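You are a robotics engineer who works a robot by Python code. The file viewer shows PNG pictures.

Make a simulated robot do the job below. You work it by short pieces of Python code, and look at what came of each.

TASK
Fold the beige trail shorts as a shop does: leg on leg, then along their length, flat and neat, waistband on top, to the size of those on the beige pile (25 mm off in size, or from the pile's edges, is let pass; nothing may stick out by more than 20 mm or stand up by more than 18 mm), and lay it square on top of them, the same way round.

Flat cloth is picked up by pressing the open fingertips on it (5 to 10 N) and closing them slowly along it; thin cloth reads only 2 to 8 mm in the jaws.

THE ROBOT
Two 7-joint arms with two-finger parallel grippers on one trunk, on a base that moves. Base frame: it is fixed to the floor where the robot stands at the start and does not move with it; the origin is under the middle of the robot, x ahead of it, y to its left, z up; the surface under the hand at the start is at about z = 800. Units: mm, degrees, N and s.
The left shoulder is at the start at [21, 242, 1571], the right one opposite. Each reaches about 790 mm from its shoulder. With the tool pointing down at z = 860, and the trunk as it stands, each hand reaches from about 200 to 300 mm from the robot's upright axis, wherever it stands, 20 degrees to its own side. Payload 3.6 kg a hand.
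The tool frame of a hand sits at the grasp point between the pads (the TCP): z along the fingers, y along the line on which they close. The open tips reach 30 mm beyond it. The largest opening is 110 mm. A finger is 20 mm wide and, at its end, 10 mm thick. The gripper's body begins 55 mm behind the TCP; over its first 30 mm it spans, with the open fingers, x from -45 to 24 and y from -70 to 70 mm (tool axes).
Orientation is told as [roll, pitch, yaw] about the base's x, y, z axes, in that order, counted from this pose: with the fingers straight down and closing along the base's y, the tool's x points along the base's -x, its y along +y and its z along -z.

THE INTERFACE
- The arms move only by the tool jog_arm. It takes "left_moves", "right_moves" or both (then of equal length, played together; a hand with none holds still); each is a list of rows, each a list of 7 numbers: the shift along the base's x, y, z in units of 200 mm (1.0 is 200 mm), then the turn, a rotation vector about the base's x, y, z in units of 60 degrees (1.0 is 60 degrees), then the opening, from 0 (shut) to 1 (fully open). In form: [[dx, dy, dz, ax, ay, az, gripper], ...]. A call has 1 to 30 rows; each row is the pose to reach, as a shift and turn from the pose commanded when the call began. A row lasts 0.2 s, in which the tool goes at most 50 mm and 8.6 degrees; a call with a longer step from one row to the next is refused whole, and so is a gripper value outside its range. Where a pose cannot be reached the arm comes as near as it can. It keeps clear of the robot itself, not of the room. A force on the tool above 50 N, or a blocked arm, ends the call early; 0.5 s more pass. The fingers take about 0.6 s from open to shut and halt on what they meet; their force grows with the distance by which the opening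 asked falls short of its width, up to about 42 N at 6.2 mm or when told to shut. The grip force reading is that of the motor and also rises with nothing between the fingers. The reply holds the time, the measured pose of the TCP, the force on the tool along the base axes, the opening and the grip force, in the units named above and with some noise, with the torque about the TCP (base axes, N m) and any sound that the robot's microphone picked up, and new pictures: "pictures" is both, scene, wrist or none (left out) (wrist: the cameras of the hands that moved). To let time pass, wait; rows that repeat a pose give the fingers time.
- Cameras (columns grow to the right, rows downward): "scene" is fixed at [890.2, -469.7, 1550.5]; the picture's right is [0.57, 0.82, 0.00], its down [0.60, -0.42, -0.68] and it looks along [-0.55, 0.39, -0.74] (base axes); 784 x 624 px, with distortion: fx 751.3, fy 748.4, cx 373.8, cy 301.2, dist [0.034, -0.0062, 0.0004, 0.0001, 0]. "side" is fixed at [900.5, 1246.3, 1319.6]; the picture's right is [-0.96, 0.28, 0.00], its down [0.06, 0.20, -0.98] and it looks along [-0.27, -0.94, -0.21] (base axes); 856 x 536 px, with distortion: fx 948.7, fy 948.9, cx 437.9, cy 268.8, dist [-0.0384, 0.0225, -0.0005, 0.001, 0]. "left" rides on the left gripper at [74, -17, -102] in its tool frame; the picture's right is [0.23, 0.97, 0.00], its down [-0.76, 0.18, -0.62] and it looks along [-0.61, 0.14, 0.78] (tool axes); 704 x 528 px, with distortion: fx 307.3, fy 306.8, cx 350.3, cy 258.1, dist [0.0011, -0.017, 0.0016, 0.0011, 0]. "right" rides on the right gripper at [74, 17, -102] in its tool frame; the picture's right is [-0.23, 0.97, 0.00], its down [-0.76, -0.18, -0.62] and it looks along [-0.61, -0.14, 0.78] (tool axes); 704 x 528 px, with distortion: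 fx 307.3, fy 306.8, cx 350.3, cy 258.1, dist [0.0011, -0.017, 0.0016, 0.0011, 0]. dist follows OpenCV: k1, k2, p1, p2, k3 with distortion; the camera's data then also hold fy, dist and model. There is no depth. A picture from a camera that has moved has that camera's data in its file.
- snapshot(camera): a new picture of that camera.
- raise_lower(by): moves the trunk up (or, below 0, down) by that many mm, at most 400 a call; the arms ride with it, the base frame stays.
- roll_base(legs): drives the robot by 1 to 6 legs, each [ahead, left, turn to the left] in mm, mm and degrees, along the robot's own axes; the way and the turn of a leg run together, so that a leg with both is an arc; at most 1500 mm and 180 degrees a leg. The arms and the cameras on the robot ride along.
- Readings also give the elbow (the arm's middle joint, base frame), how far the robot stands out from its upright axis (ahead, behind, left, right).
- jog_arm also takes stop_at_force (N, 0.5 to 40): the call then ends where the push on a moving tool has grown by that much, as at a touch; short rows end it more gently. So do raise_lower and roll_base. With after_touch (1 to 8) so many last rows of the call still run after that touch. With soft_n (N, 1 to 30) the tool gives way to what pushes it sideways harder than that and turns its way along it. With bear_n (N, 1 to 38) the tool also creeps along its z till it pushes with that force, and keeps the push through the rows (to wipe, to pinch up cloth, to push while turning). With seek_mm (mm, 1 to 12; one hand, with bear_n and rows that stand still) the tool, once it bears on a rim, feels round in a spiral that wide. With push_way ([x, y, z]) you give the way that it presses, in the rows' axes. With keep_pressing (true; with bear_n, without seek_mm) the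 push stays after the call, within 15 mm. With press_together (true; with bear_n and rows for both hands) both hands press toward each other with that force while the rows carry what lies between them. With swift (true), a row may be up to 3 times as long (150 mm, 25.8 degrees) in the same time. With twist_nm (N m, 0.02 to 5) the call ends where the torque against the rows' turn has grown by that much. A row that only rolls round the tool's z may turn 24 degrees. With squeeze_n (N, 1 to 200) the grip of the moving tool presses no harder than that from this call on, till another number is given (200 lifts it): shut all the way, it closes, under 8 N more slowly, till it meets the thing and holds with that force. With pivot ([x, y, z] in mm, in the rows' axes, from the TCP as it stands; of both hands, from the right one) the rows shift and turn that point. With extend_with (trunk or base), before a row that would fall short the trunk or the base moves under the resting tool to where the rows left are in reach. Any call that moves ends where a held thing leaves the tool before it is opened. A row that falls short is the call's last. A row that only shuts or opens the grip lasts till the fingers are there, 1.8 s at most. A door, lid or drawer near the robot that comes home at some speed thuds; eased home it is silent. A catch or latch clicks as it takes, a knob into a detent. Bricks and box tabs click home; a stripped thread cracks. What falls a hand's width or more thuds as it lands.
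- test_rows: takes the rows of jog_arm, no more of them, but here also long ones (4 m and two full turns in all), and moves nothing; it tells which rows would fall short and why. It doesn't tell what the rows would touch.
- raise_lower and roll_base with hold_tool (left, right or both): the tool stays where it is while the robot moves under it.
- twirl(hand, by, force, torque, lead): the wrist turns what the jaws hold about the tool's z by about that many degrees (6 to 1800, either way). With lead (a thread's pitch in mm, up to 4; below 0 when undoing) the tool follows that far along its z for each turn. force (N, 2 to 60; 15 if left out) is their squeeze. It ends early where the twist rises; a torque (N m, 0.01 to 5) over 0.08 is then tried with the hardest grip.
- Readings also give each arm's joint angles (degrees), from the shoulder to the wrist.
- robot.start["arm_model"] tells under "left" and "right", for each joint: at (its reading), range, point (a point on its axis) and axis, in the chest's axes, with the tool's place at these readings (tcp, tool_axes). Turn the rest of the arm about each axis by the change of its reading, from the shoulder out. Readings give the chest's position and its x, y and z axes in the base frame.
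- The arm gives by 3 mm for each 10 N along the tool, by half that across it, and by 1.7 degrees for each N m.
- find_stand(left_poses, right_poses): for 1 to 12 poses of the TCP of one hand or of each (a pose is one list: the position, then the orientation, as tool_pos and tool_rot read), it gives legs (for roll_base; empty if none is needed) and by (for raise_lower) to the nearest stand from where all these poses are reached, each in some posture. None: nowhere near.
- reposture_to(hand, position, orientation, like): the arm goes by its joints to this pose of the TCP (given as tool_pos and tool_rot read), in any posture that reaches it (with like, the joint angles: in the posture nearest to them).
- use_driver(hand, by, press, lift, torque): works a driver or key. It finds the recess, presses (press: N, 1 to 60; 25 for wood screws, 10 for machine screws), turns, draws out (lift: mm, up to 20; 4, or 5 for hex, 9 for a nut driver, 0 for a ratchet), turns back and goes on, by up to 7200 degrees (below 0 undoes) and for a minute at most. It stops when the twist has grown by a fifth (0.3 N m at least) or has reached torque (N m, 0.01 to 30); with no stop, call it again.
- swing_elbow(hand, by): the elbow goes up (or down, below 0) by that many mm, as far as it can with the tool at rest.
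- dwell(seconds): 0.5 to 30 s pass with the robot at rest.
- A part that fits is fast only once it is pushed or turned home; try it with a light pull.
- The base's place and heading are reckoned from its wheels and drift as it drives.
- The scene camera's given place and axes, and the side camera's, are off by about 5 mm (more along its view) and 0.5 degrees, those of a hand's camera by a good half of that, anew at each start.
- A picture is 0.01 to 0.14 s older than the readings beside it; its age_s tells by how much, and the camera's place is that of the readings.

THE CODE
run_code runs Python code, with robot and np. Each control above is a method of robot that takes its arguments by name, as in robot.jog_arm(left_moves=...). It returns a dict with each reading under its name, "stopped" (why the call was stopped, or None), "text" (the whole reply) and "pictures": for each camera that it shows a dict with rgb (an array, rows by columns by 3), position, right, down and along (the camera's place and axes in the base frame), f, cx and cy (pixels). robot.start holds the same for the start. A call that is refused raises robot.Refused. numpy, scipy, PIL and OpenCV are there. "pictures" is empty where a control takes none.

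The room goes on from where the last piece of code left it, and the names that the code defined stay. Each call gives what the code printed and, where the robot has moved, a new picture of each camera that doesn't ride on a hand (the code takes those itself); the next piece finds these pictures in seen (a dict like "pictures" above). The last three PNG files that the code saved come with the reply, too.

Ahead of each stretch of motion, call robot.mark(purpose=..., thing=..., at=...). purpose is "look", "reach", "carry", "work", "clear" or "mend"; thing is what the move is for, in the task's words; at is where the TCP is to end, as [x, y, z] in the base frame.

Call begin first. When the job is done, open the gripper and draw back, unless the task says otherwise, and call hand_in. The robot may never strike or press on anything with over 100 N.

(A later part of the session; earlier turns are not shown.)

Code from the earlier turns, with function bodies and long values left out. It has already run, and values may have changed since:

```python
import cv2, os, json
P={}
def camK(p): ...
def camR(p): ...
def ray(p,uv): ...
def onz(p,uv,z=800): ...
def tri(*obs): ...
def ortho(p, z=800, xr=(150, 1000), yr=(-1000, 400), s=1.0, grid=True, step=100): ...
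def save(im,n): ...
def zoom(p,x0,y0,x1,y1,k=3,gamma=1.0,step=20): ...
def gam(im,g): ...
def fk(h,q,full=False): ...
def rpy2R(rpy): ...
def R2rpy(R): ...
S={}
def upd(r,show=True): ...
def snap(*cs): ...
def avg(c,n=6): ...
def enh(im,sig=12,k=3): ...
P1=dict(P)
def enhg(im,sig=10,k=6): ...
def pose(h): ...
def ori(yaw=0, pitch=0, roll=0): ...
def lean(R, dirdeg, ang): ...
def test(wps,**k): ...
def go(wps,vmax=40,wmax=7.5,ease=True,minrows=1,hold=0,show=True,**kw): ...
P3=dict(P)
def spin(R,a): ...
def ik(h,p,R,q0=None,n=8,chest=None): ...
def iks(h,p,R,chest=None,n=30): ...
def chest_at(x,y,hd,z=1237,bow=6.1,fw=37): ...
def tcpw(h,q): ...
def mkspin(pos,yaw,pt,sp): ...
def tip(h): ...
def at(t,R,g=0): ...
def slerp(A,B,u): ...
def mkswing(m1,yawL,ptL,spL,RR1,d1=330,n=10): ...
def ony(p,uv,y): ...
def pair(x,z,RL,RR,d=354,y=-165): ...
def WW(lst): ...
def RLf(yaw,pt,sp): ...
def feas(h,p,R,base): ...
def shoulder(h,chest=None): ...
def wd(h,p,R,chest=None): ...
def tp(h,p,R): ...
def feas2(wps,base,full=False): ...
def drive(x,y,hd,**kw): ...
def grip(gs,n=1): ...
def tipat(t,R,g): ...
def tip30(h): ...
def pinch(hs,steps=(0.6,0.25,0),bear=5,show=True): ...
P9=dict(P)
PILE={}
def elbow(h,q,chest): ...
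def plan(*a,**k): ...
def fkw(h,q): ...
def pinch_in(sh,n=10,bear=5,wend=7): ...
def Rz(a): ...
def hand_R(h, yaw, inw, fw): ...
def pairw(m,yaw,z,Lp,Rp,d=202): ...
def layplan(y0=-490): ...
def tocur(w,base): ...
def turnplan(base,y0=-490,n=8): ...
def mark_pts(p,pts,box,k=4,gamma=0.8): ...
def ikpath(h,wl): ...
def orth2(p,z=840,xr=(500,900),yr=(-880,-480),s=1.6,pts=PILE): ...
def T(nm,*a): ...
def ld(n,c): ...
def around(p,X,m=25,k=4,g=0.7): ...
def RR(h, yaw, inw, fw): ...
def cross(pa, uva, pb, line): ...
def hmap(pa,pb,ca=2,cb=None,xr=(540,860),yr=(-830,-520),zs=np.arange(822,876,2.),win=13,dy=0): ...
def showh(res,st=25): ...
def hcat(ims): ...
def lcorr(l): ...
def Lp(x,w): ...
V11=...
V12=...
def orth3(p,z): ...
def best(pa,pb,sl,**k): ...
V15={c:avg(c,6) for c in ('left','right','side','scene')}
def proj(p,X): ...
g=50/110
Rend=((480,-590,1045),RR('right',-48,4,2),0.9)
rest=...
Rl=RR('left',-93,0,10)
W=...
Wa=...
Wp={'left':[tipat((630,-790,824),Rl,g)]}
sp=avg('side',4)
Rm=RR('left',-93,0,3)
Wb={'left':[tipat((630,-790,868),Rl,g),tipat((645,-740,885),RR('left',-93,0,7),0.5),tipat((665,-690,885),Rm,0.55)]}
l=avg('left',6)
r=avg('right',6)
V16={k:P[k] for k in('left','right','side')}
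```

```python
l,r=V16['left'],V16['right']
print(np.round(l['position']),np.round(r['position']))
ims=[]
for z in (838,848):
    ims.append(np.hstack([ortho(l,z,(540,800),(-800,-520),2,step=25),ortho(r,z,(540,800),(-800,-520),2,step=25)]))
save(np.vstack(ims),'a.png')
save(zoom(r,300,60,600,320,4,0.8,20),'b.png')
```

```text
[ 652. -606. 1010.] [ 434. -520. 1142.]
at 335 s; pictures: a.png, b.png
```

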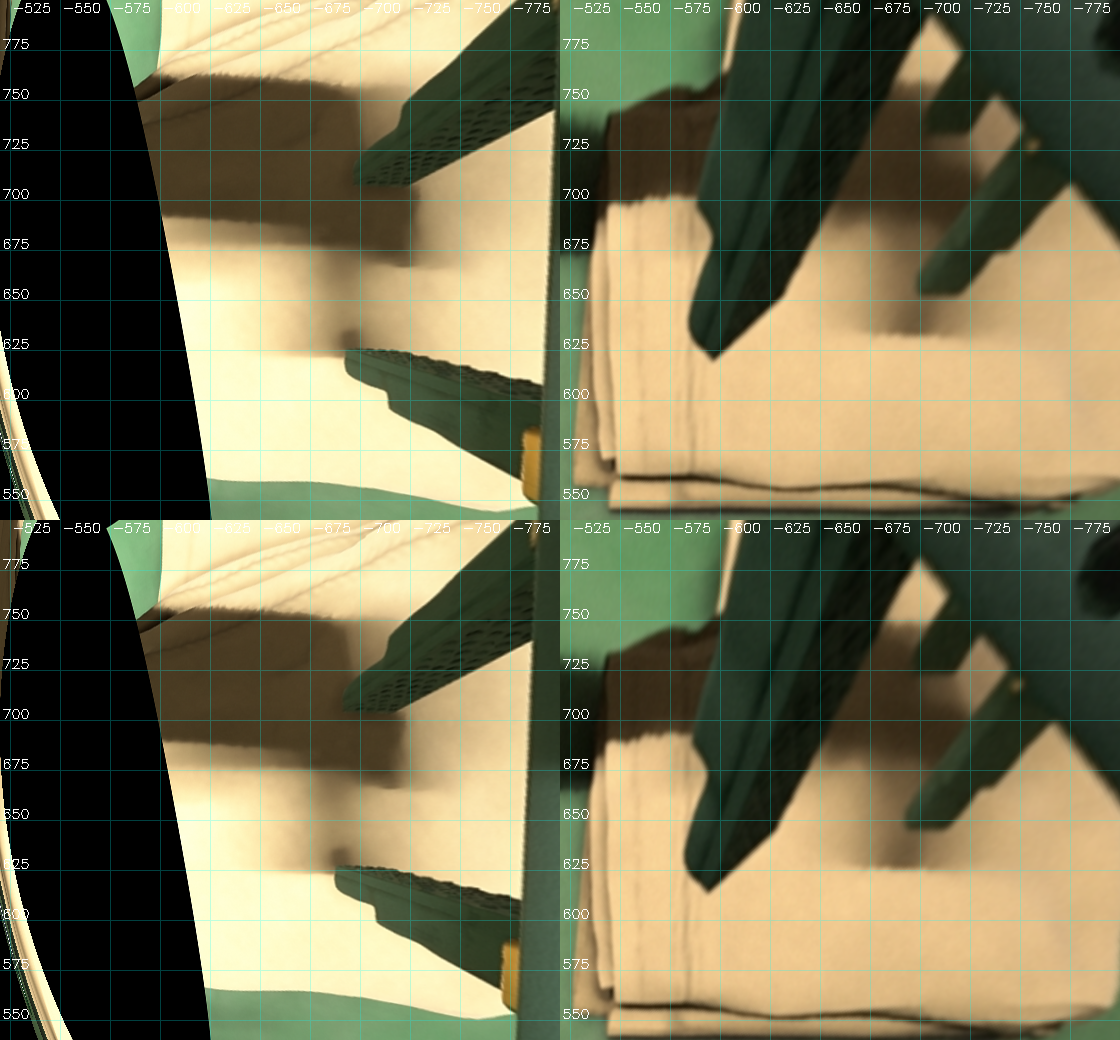

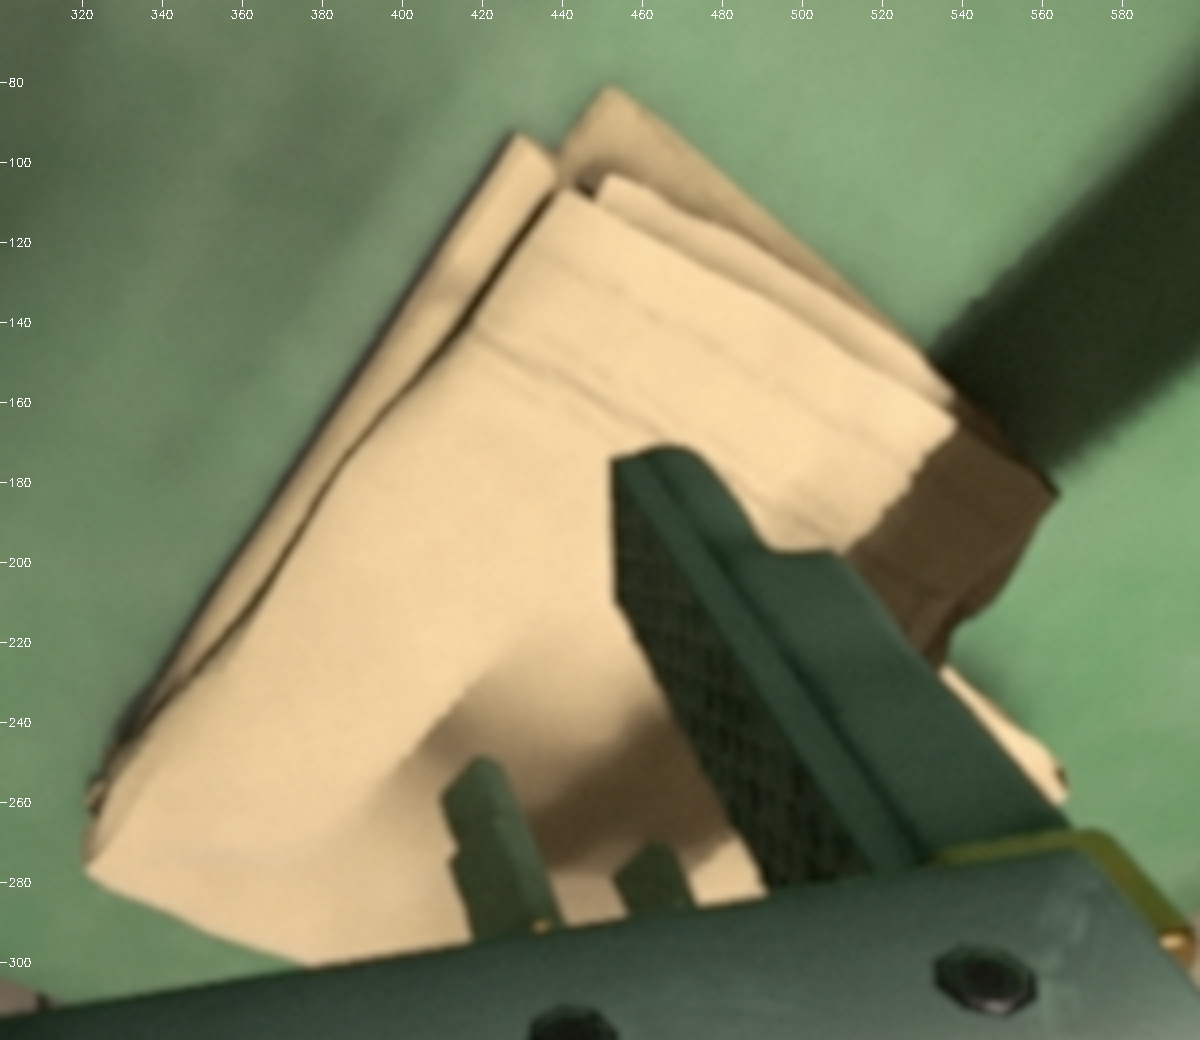

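```python
def wst(p,z=835): return ortho(p,z,(540,790),(-610,-505),3,step=10)
save(hcat([wst(V11['left']),wst(V12['left']),wst(V15['left'])]),'a.png')
save(hcat([wst(V11['right']),wst(V12['right']),wst(V15['right']),wst(V16['right'])]),'b.png')
```

```text
at 335 s; pictures: a.png, b.png
```

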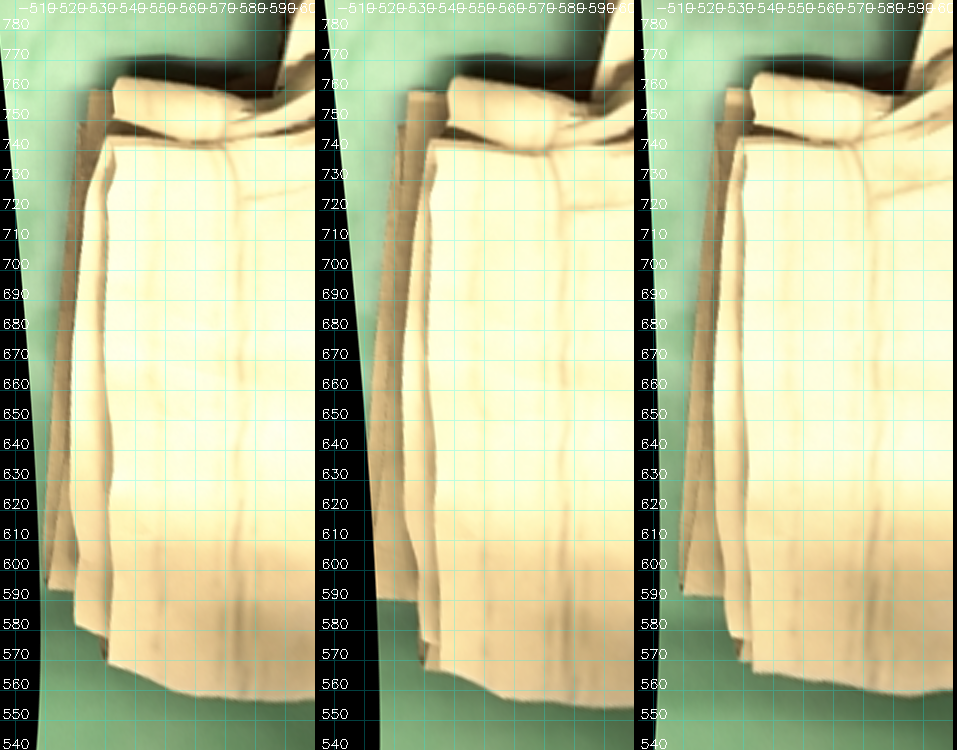

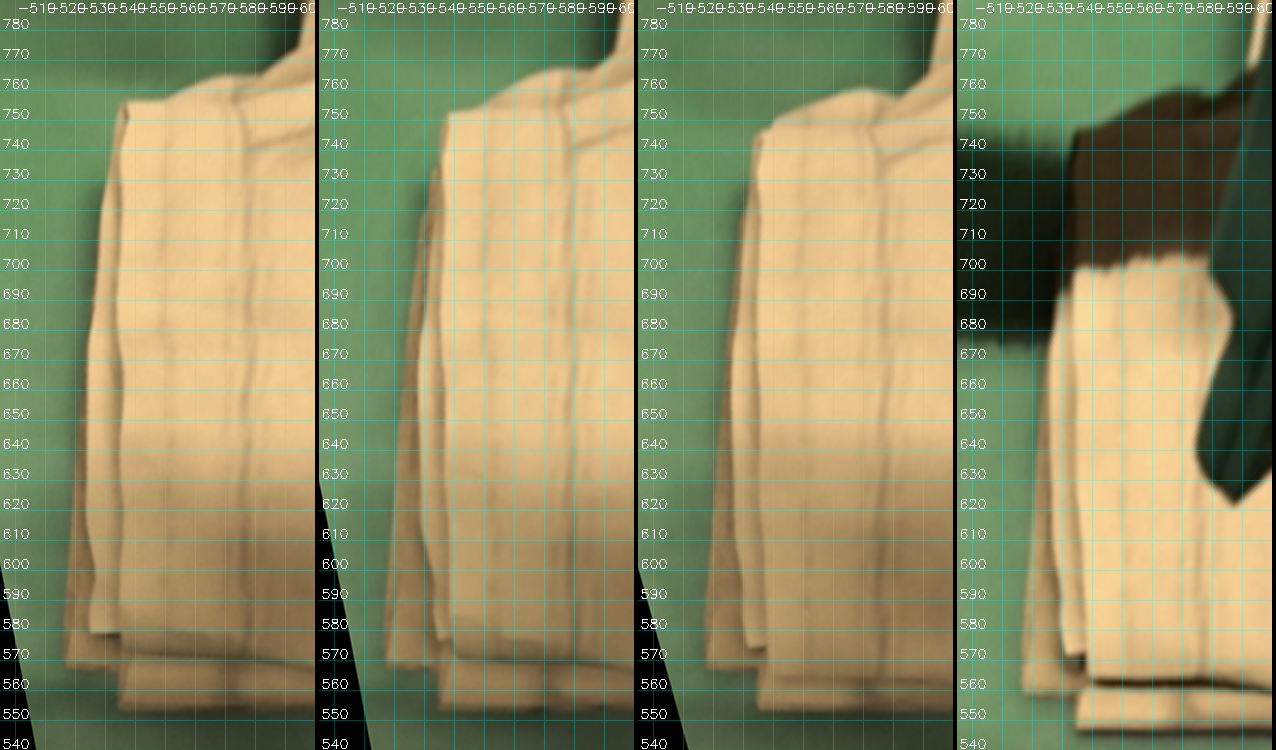

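```python
Rw=RR('left',-93,0,0); gw=45/110
Wa={'left':[tipat((663,-570,888),RR('left',-93,0,1),0.46),tipat((661,-508,868),Rw,gw),tipat((660,-508,845),Rw,gw),tipat((660,-511,827),Rw,gw)]}
Wp={'left':[tipat((659,-530,827.5),Rw,gw),tipat((658,-549,829),Rw,gw)]}
t=test({'left':Wa['left']+Wp['left']},vmax=30)['text']
if 'every row' in t:
    robot.mark(purpose='reach',thing='beige trail shorts',at=Wa['left'][-1][0].tolist())
    go(Wa,vmax=30,show=False)
    robot.mark(purpose='work',thing='beige trail shorts',at=Wp['left'][-1][0].tolist())
    go(Wp,vmax=8,stop_at_force=4); print(tip30('left'))
    avg('side',4);l=avg('left',3);r=avg('right',4)
    save(zoom(P['side'],180,270,360,355,6,0.6,10),'a.png')
    save(hcat([zoom(l,120,80,580,320,2,1.0,40),zoom(r,380,60,600,300,2,0.8,40)]),'b.png')
```

```text
11 rows: every row is in reach
stopped None t 339.8
left [657.9, -549.0, 860.1] [-0.3, 0.4, -93.2] F [0.6, 1.8, 0.3] w 43.2 g 0.2 q [31.3, 44.7, -46.4, 116.7, 91.4, -121.9, 51.6]
right [478.9, -589.8, 1045.0] [1.8, -4.2, -48.1] F [-0.1, 0.0, 0.4] w 99.6 g 0.1 q [84.2, -1.1, -81.4, 114.1, 123.9, -128.6, 155.4]
base [239.0, -405.3, -51.3] chest [266.0, -436.0, 1236.5]
[ 657.8 -548.8  830.1]
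at 340 s; pictures: scene, side, a.png, b.png
```

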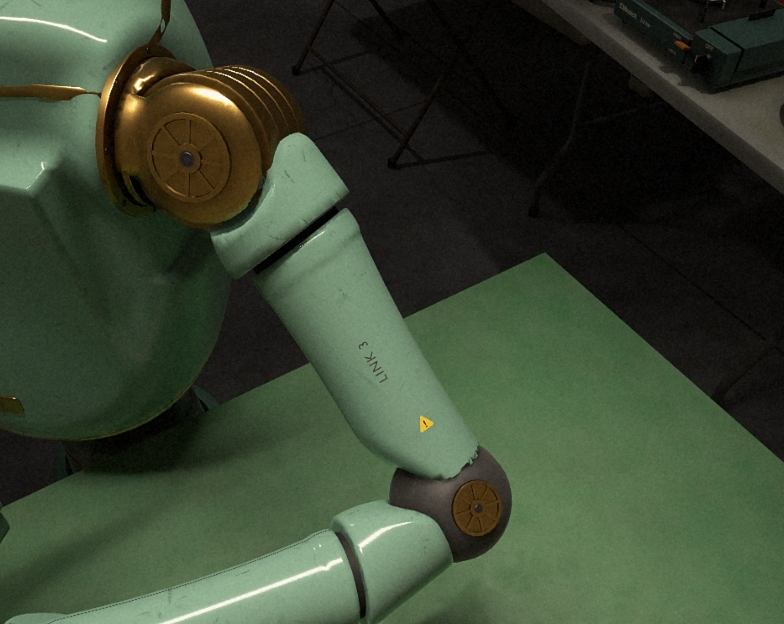

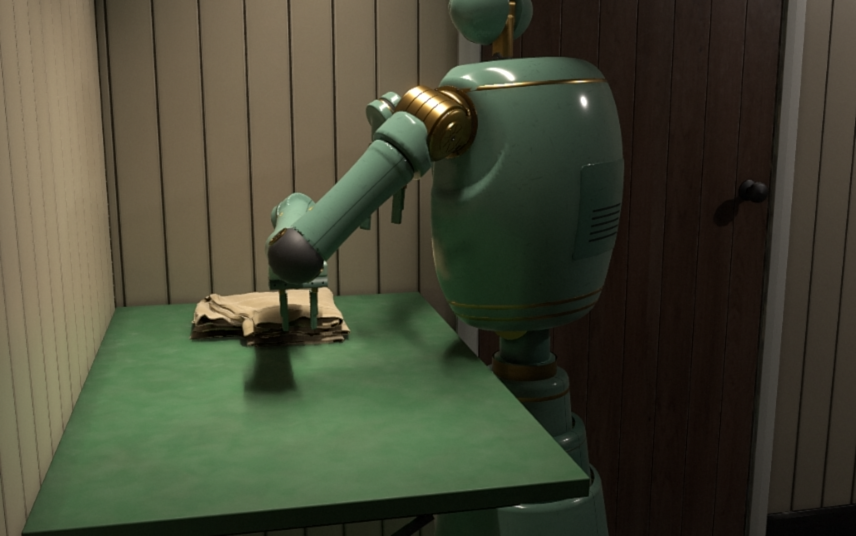

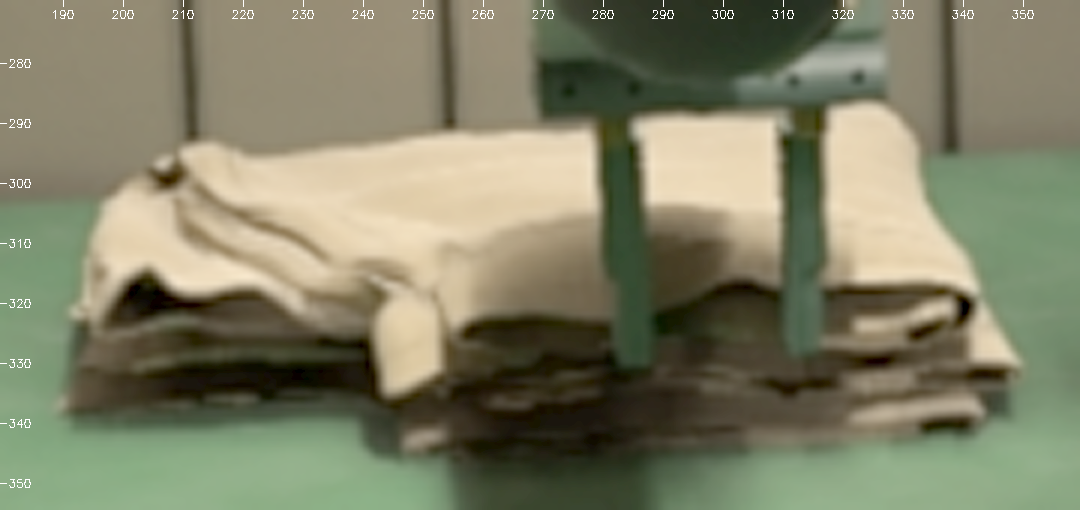

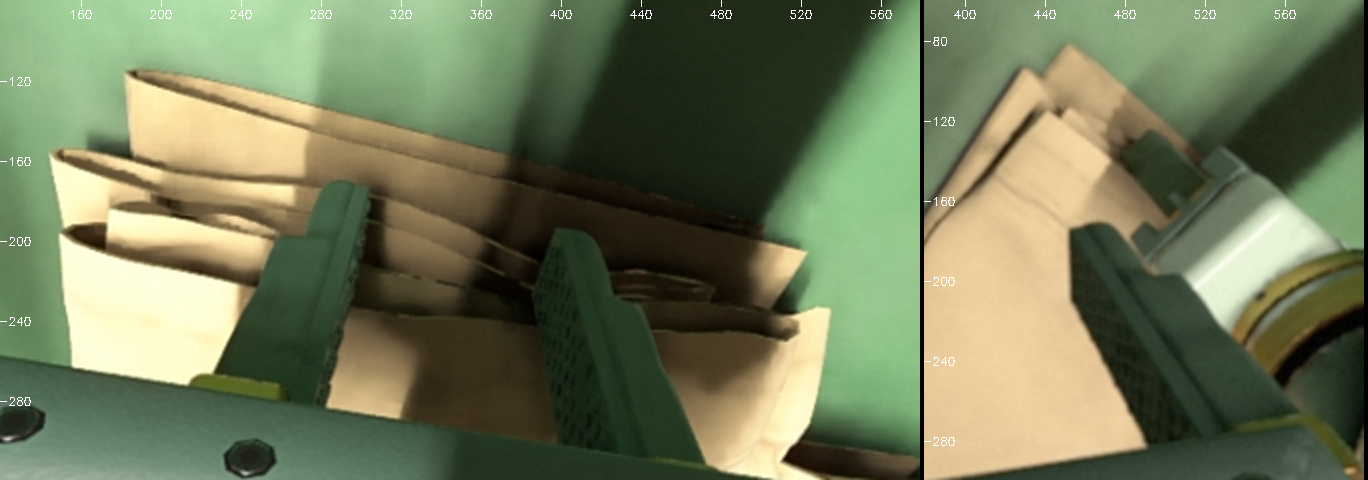

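```python
W={'left':[tipat((659,-532,831),Rw,gw),tipat((661,-512,840),Rw,gw),tipat((672,-503,885),Rw,0.5),((735,-520,1000),RR('left',-96,2,4),0.8),((785,-535,1055),RR('left',-99,4,7),1.0)]}
t=test(W,vmax=30)['text']
if 'every row' in t:
    robot.mark(purpose='clear',thing='beige trail shorts',at=[785,-535,1055])
    go(W,vmax=30)
    avg('side',10);l=avg('left',12);r=avg('right',12); V17={k:P[k] for k in('left','right','side')}
    save(np.vstack([zoom(V['side'],180,275,360,350,6,0.6,10) for V in (robot.start['pictures'],V15,V17)]),'a.png')
    save(hcat([wst(V15['left']),wst(l),wst(V16['right']),wst(r)]),'b.png')
    save(np.hstack([orth2(l,838),orth2(r,838)]),'c.png')
```

```text
11 rows: every row is in reach
stopped None t 342.5
left [785.4, -535.2, 1054.5] [-3.0, -7.5, -98.9] F [1.1, 0.8, 0.3] w 110.1 g 0.1 q [54.8, 61.2, -35.3, 109.6, 130.2, -132.4, 38.9]
right [478.9, -590.0, 1044.9] [1.8, -4.2, -48.1] F [-0.2, 0.0, 0.4] w 99.6 g 0.1 q [84.3, -1.1, -81.3, 114.1, 124.0, -128.6, 155.4]
base [239.0, -405.3, -51.3] chest [266.0, -436.3, 1236.0]
at 342 s; pictures: scene, side, a.png, b.png, c.png
```

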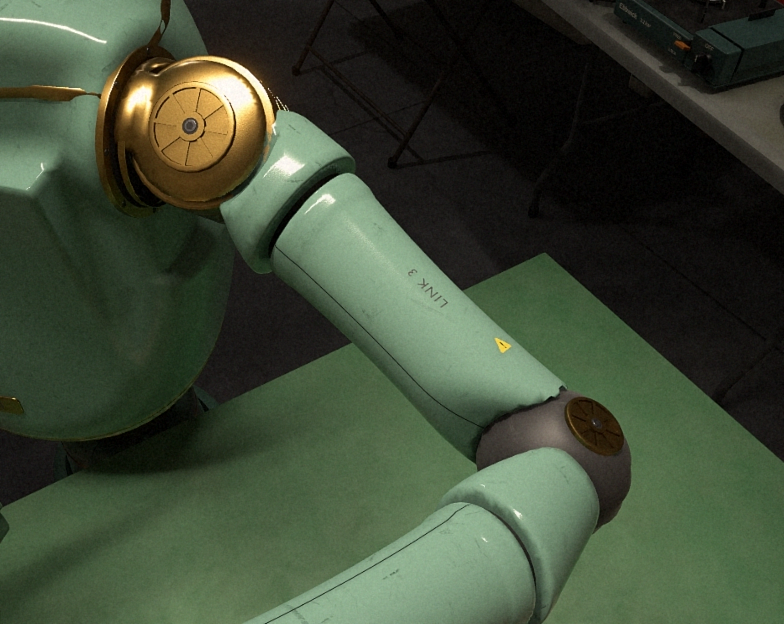

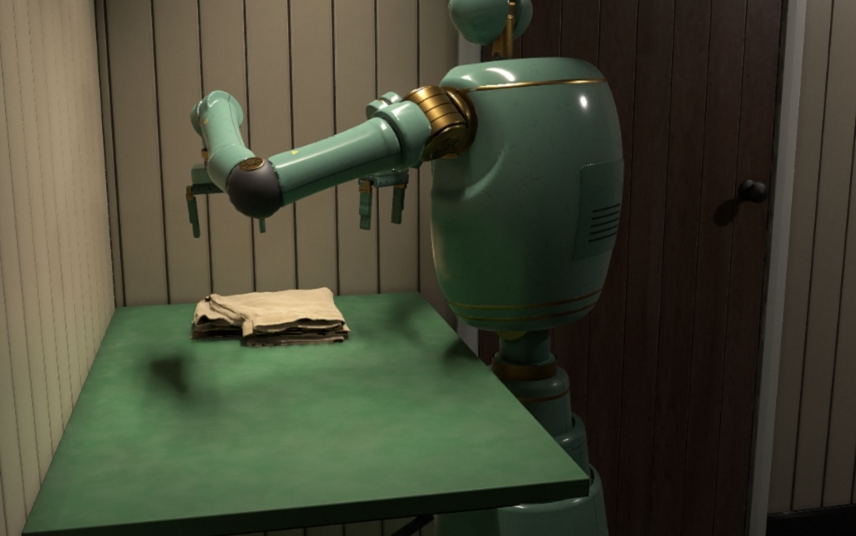

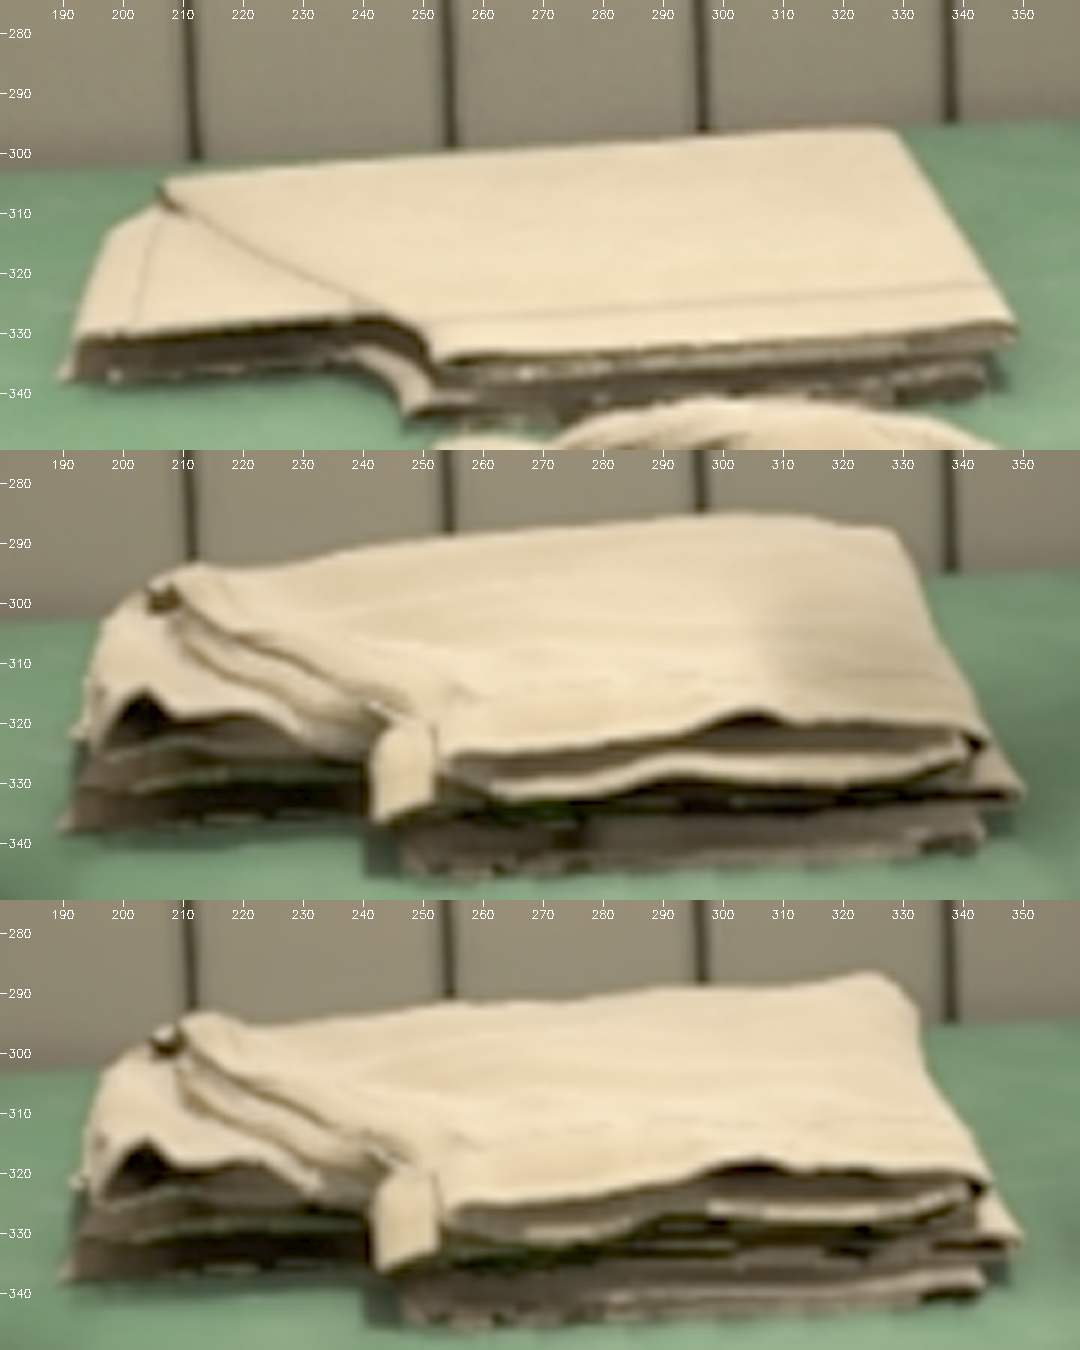

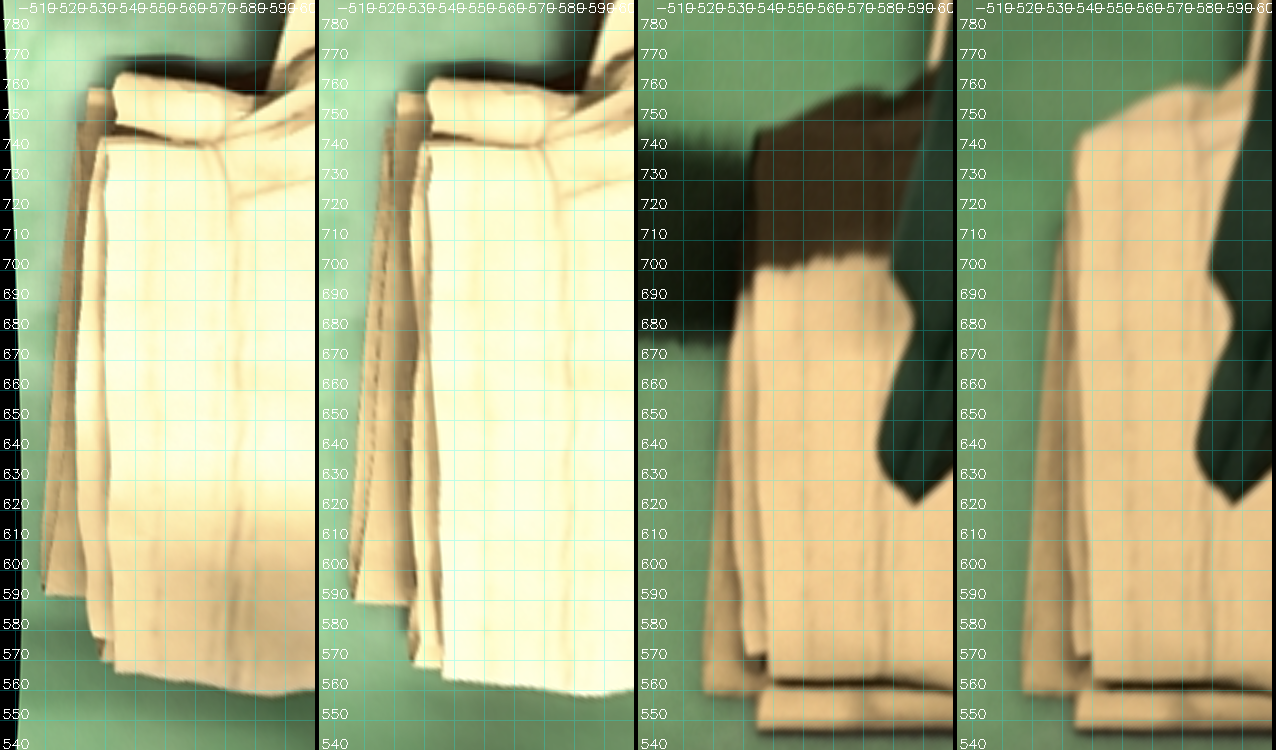

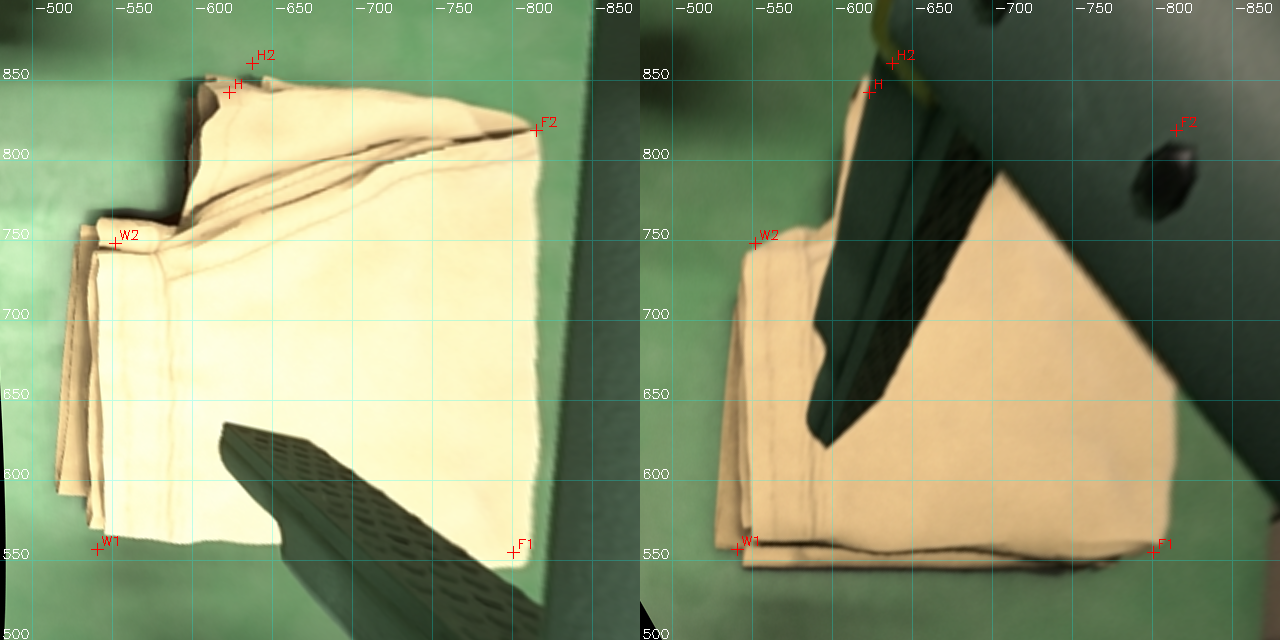

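```python
def fe(p,z): return ortho(p,z,(440,860),(-930,-770),2.4,step=20)
ims=[fe(P1['right'],802),fe(P3['right'],802),fe(V17['right'],802),fe(V17['left'],802)]
save(hcat(ims),'a.png')
save(hcat([np.asarray(V17['left']['rgb']).astype(np.uint8),np.asarray(V17['right']['rgb']).astype(np.uint8)]),'b.png')
for p in (P1['right'],P3['right'],V17['right'],V17['left']): print(np.round(p['position']))
```

```text
[ 463. -451. 1197.]
[ 351. -482. 1047.]
[ 434. -519. 1142.]
[ 787. -446. 1146.]
at 342 s; pictures: a.png, b.png
```

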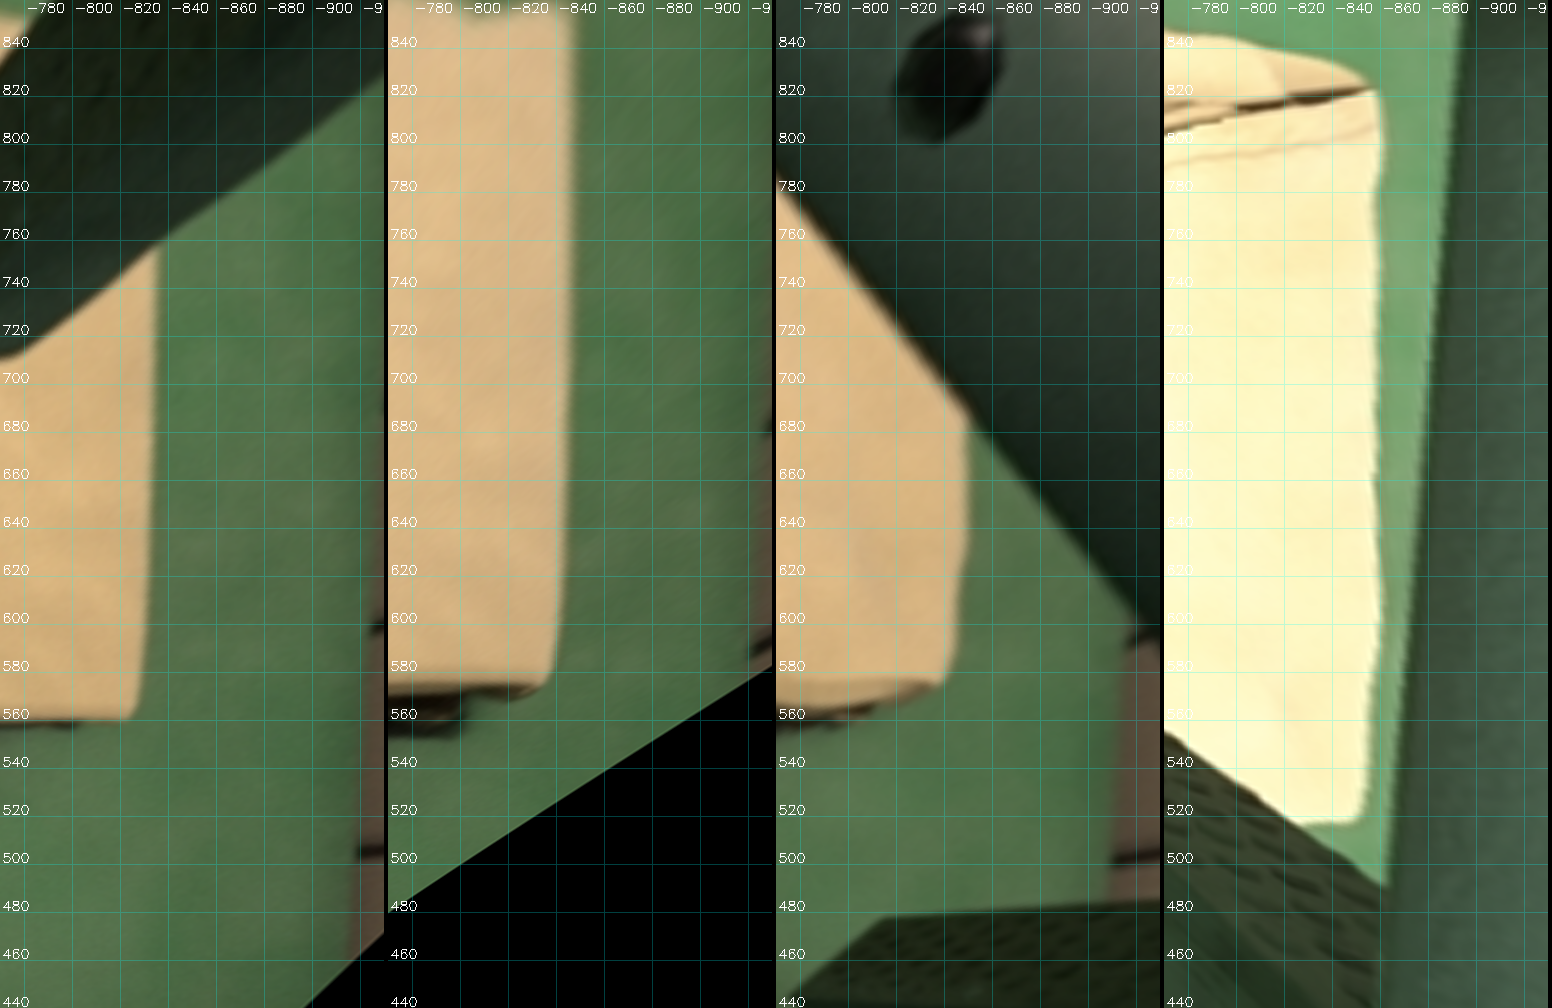

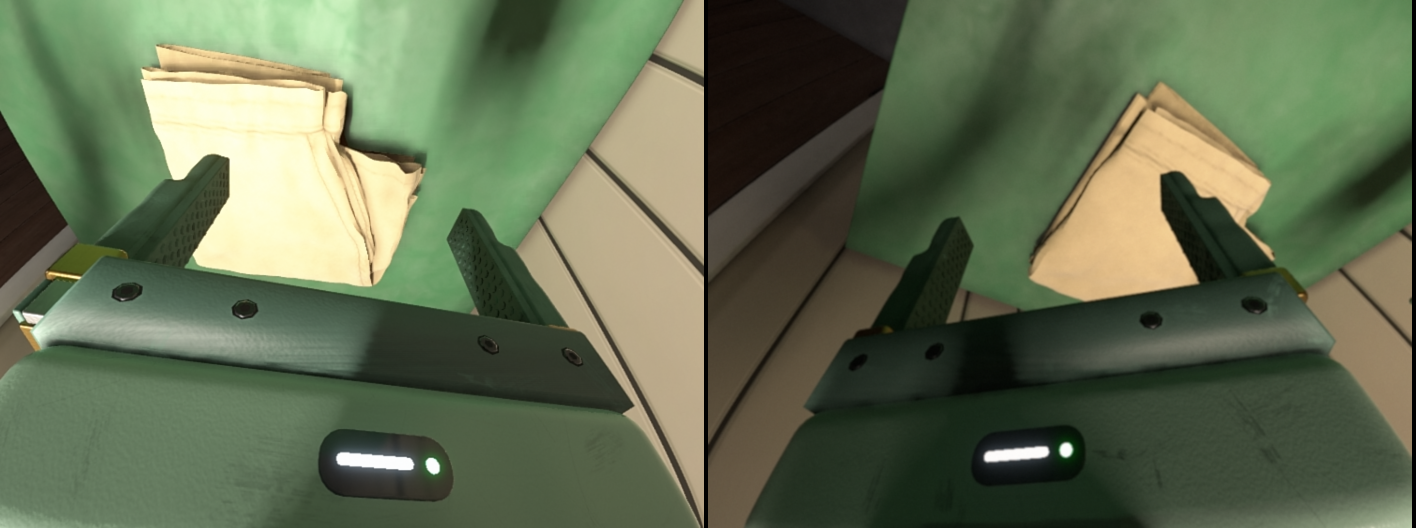

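```python
p9=P9['left']
out9=[onz(p9,uv,z)[0] for uv,z in [((494,303),816),((524,305),818),((553,300),817),((578,237),814),((587,238),812),((593,222),811),((690,253),812),((704,272),816)]]
print(np.round(out9))
low9=[onz(p9,uv,z)[0] for uv,z in [((488,289),805),((543,287),805),((571,227),803)]]
print(np.round(low9))
l,r=V17['left'],V17['right']
for nm,uv in [('hem corner top',(423,168)),('hem at centre edge',(345,147)),('hem mid',(385,157)),('hem 2',(417,196)),('lower waist corner',(346,93))]:
    print(nm,[np.round(onz(l,uv,z)[0]) for z in (825,838)])
im=ortho(l,832,(520,890),(-850,-500),2.6,step=25).copy()
def px(X): return (int(round((-500-X[1])*2.6)),int(round((890-X[0])*2.6)))
poly=[PILE['W1']]+out9+[PILE['F2'],(725,-819,0),(612,-816,0),PILE['F1'],PILE['W1']]
for a,b in zip(poly[:-1],poly[1:]): cv2.line(im,px(a),px(b),(255,0,0),1)
save(im,'a.png'); save(zoom(l,300,70,450,300,4,1.3,20),'b.png')
```

```text
[[ 748. -552.  816.]
 [ 751. -588.  818.]
 [ 762. -623.  817.]
 [ 842. -624.  814.]
 [ 842. -637.  812.]
 [ 861. -637.  811.]
 [ 844. -781.  812.]
 [ 824. -810.  816.]]
[[ 761. -545.  805.]
 [ 773. -614.  805.]
 [ 851. -620.  803.]]
hem corner top [array([ 854., -616.,  825.]), array([ 851., -609.,  838.])]
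hem at centre edge [array([ 765., -600.,  825.]), array([ 766., -594.,  838.])]
hem mid [array([ 810., -607.,  825.]), array([ 809., -601.,  838.])]
hem 2 [array([ 855., -653.,  825.]), array([ 852., -644.,  838.])]
lower waist corner [array([ 763., -545.,  825.]), array([ 764., -541.,  838.])]
at 342 s; pictures: a.png, b.png
```

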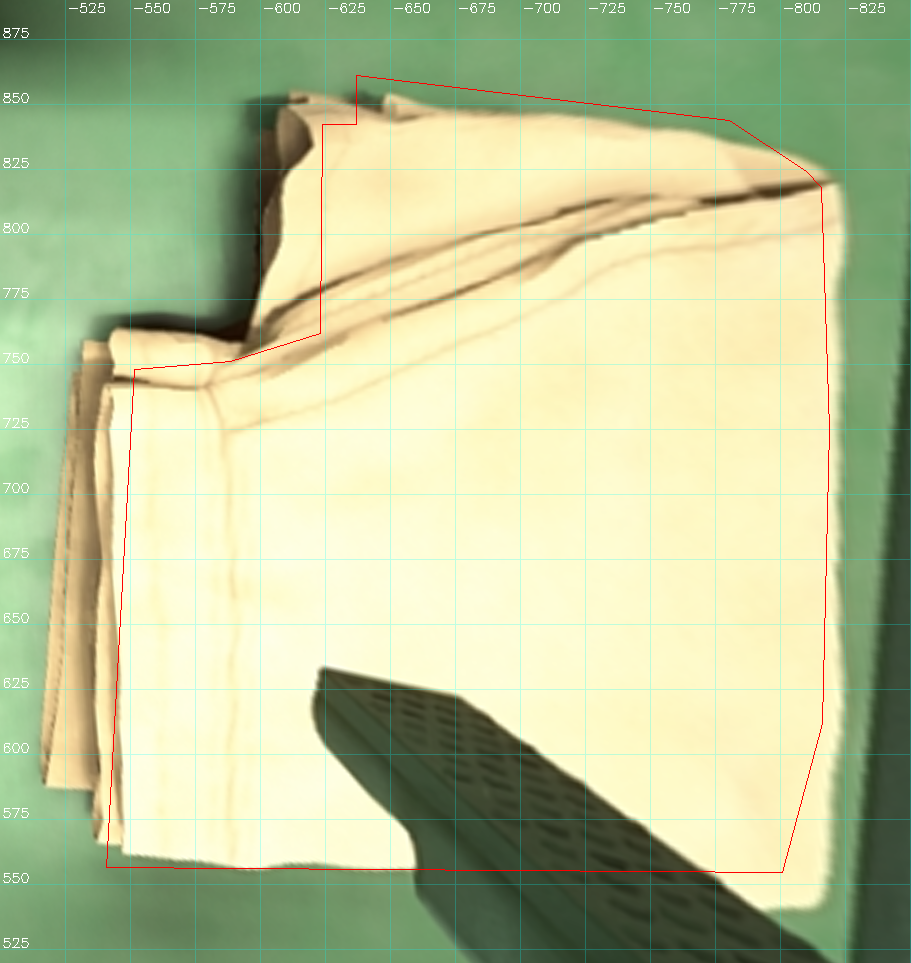

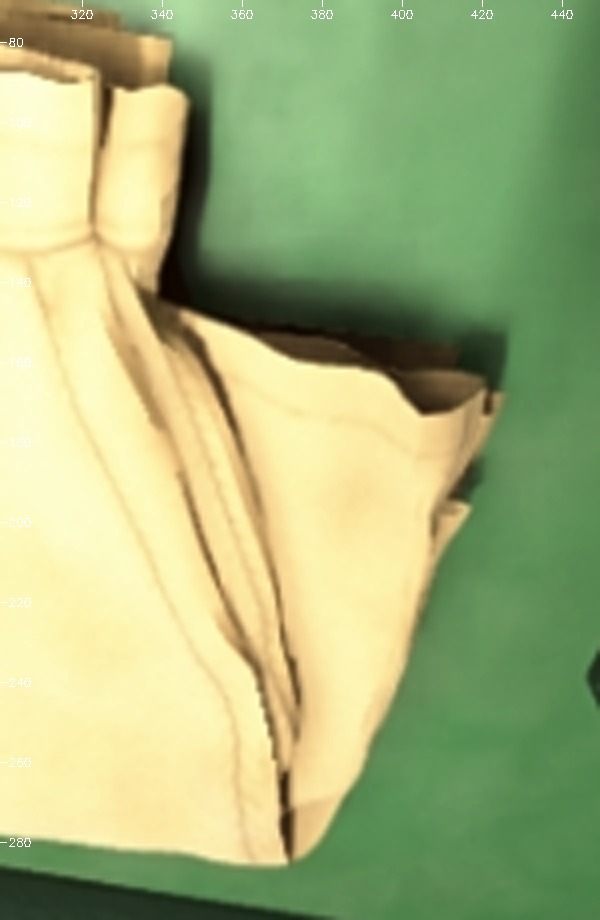

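Request:
hand_in()

```text
Handed in.
```

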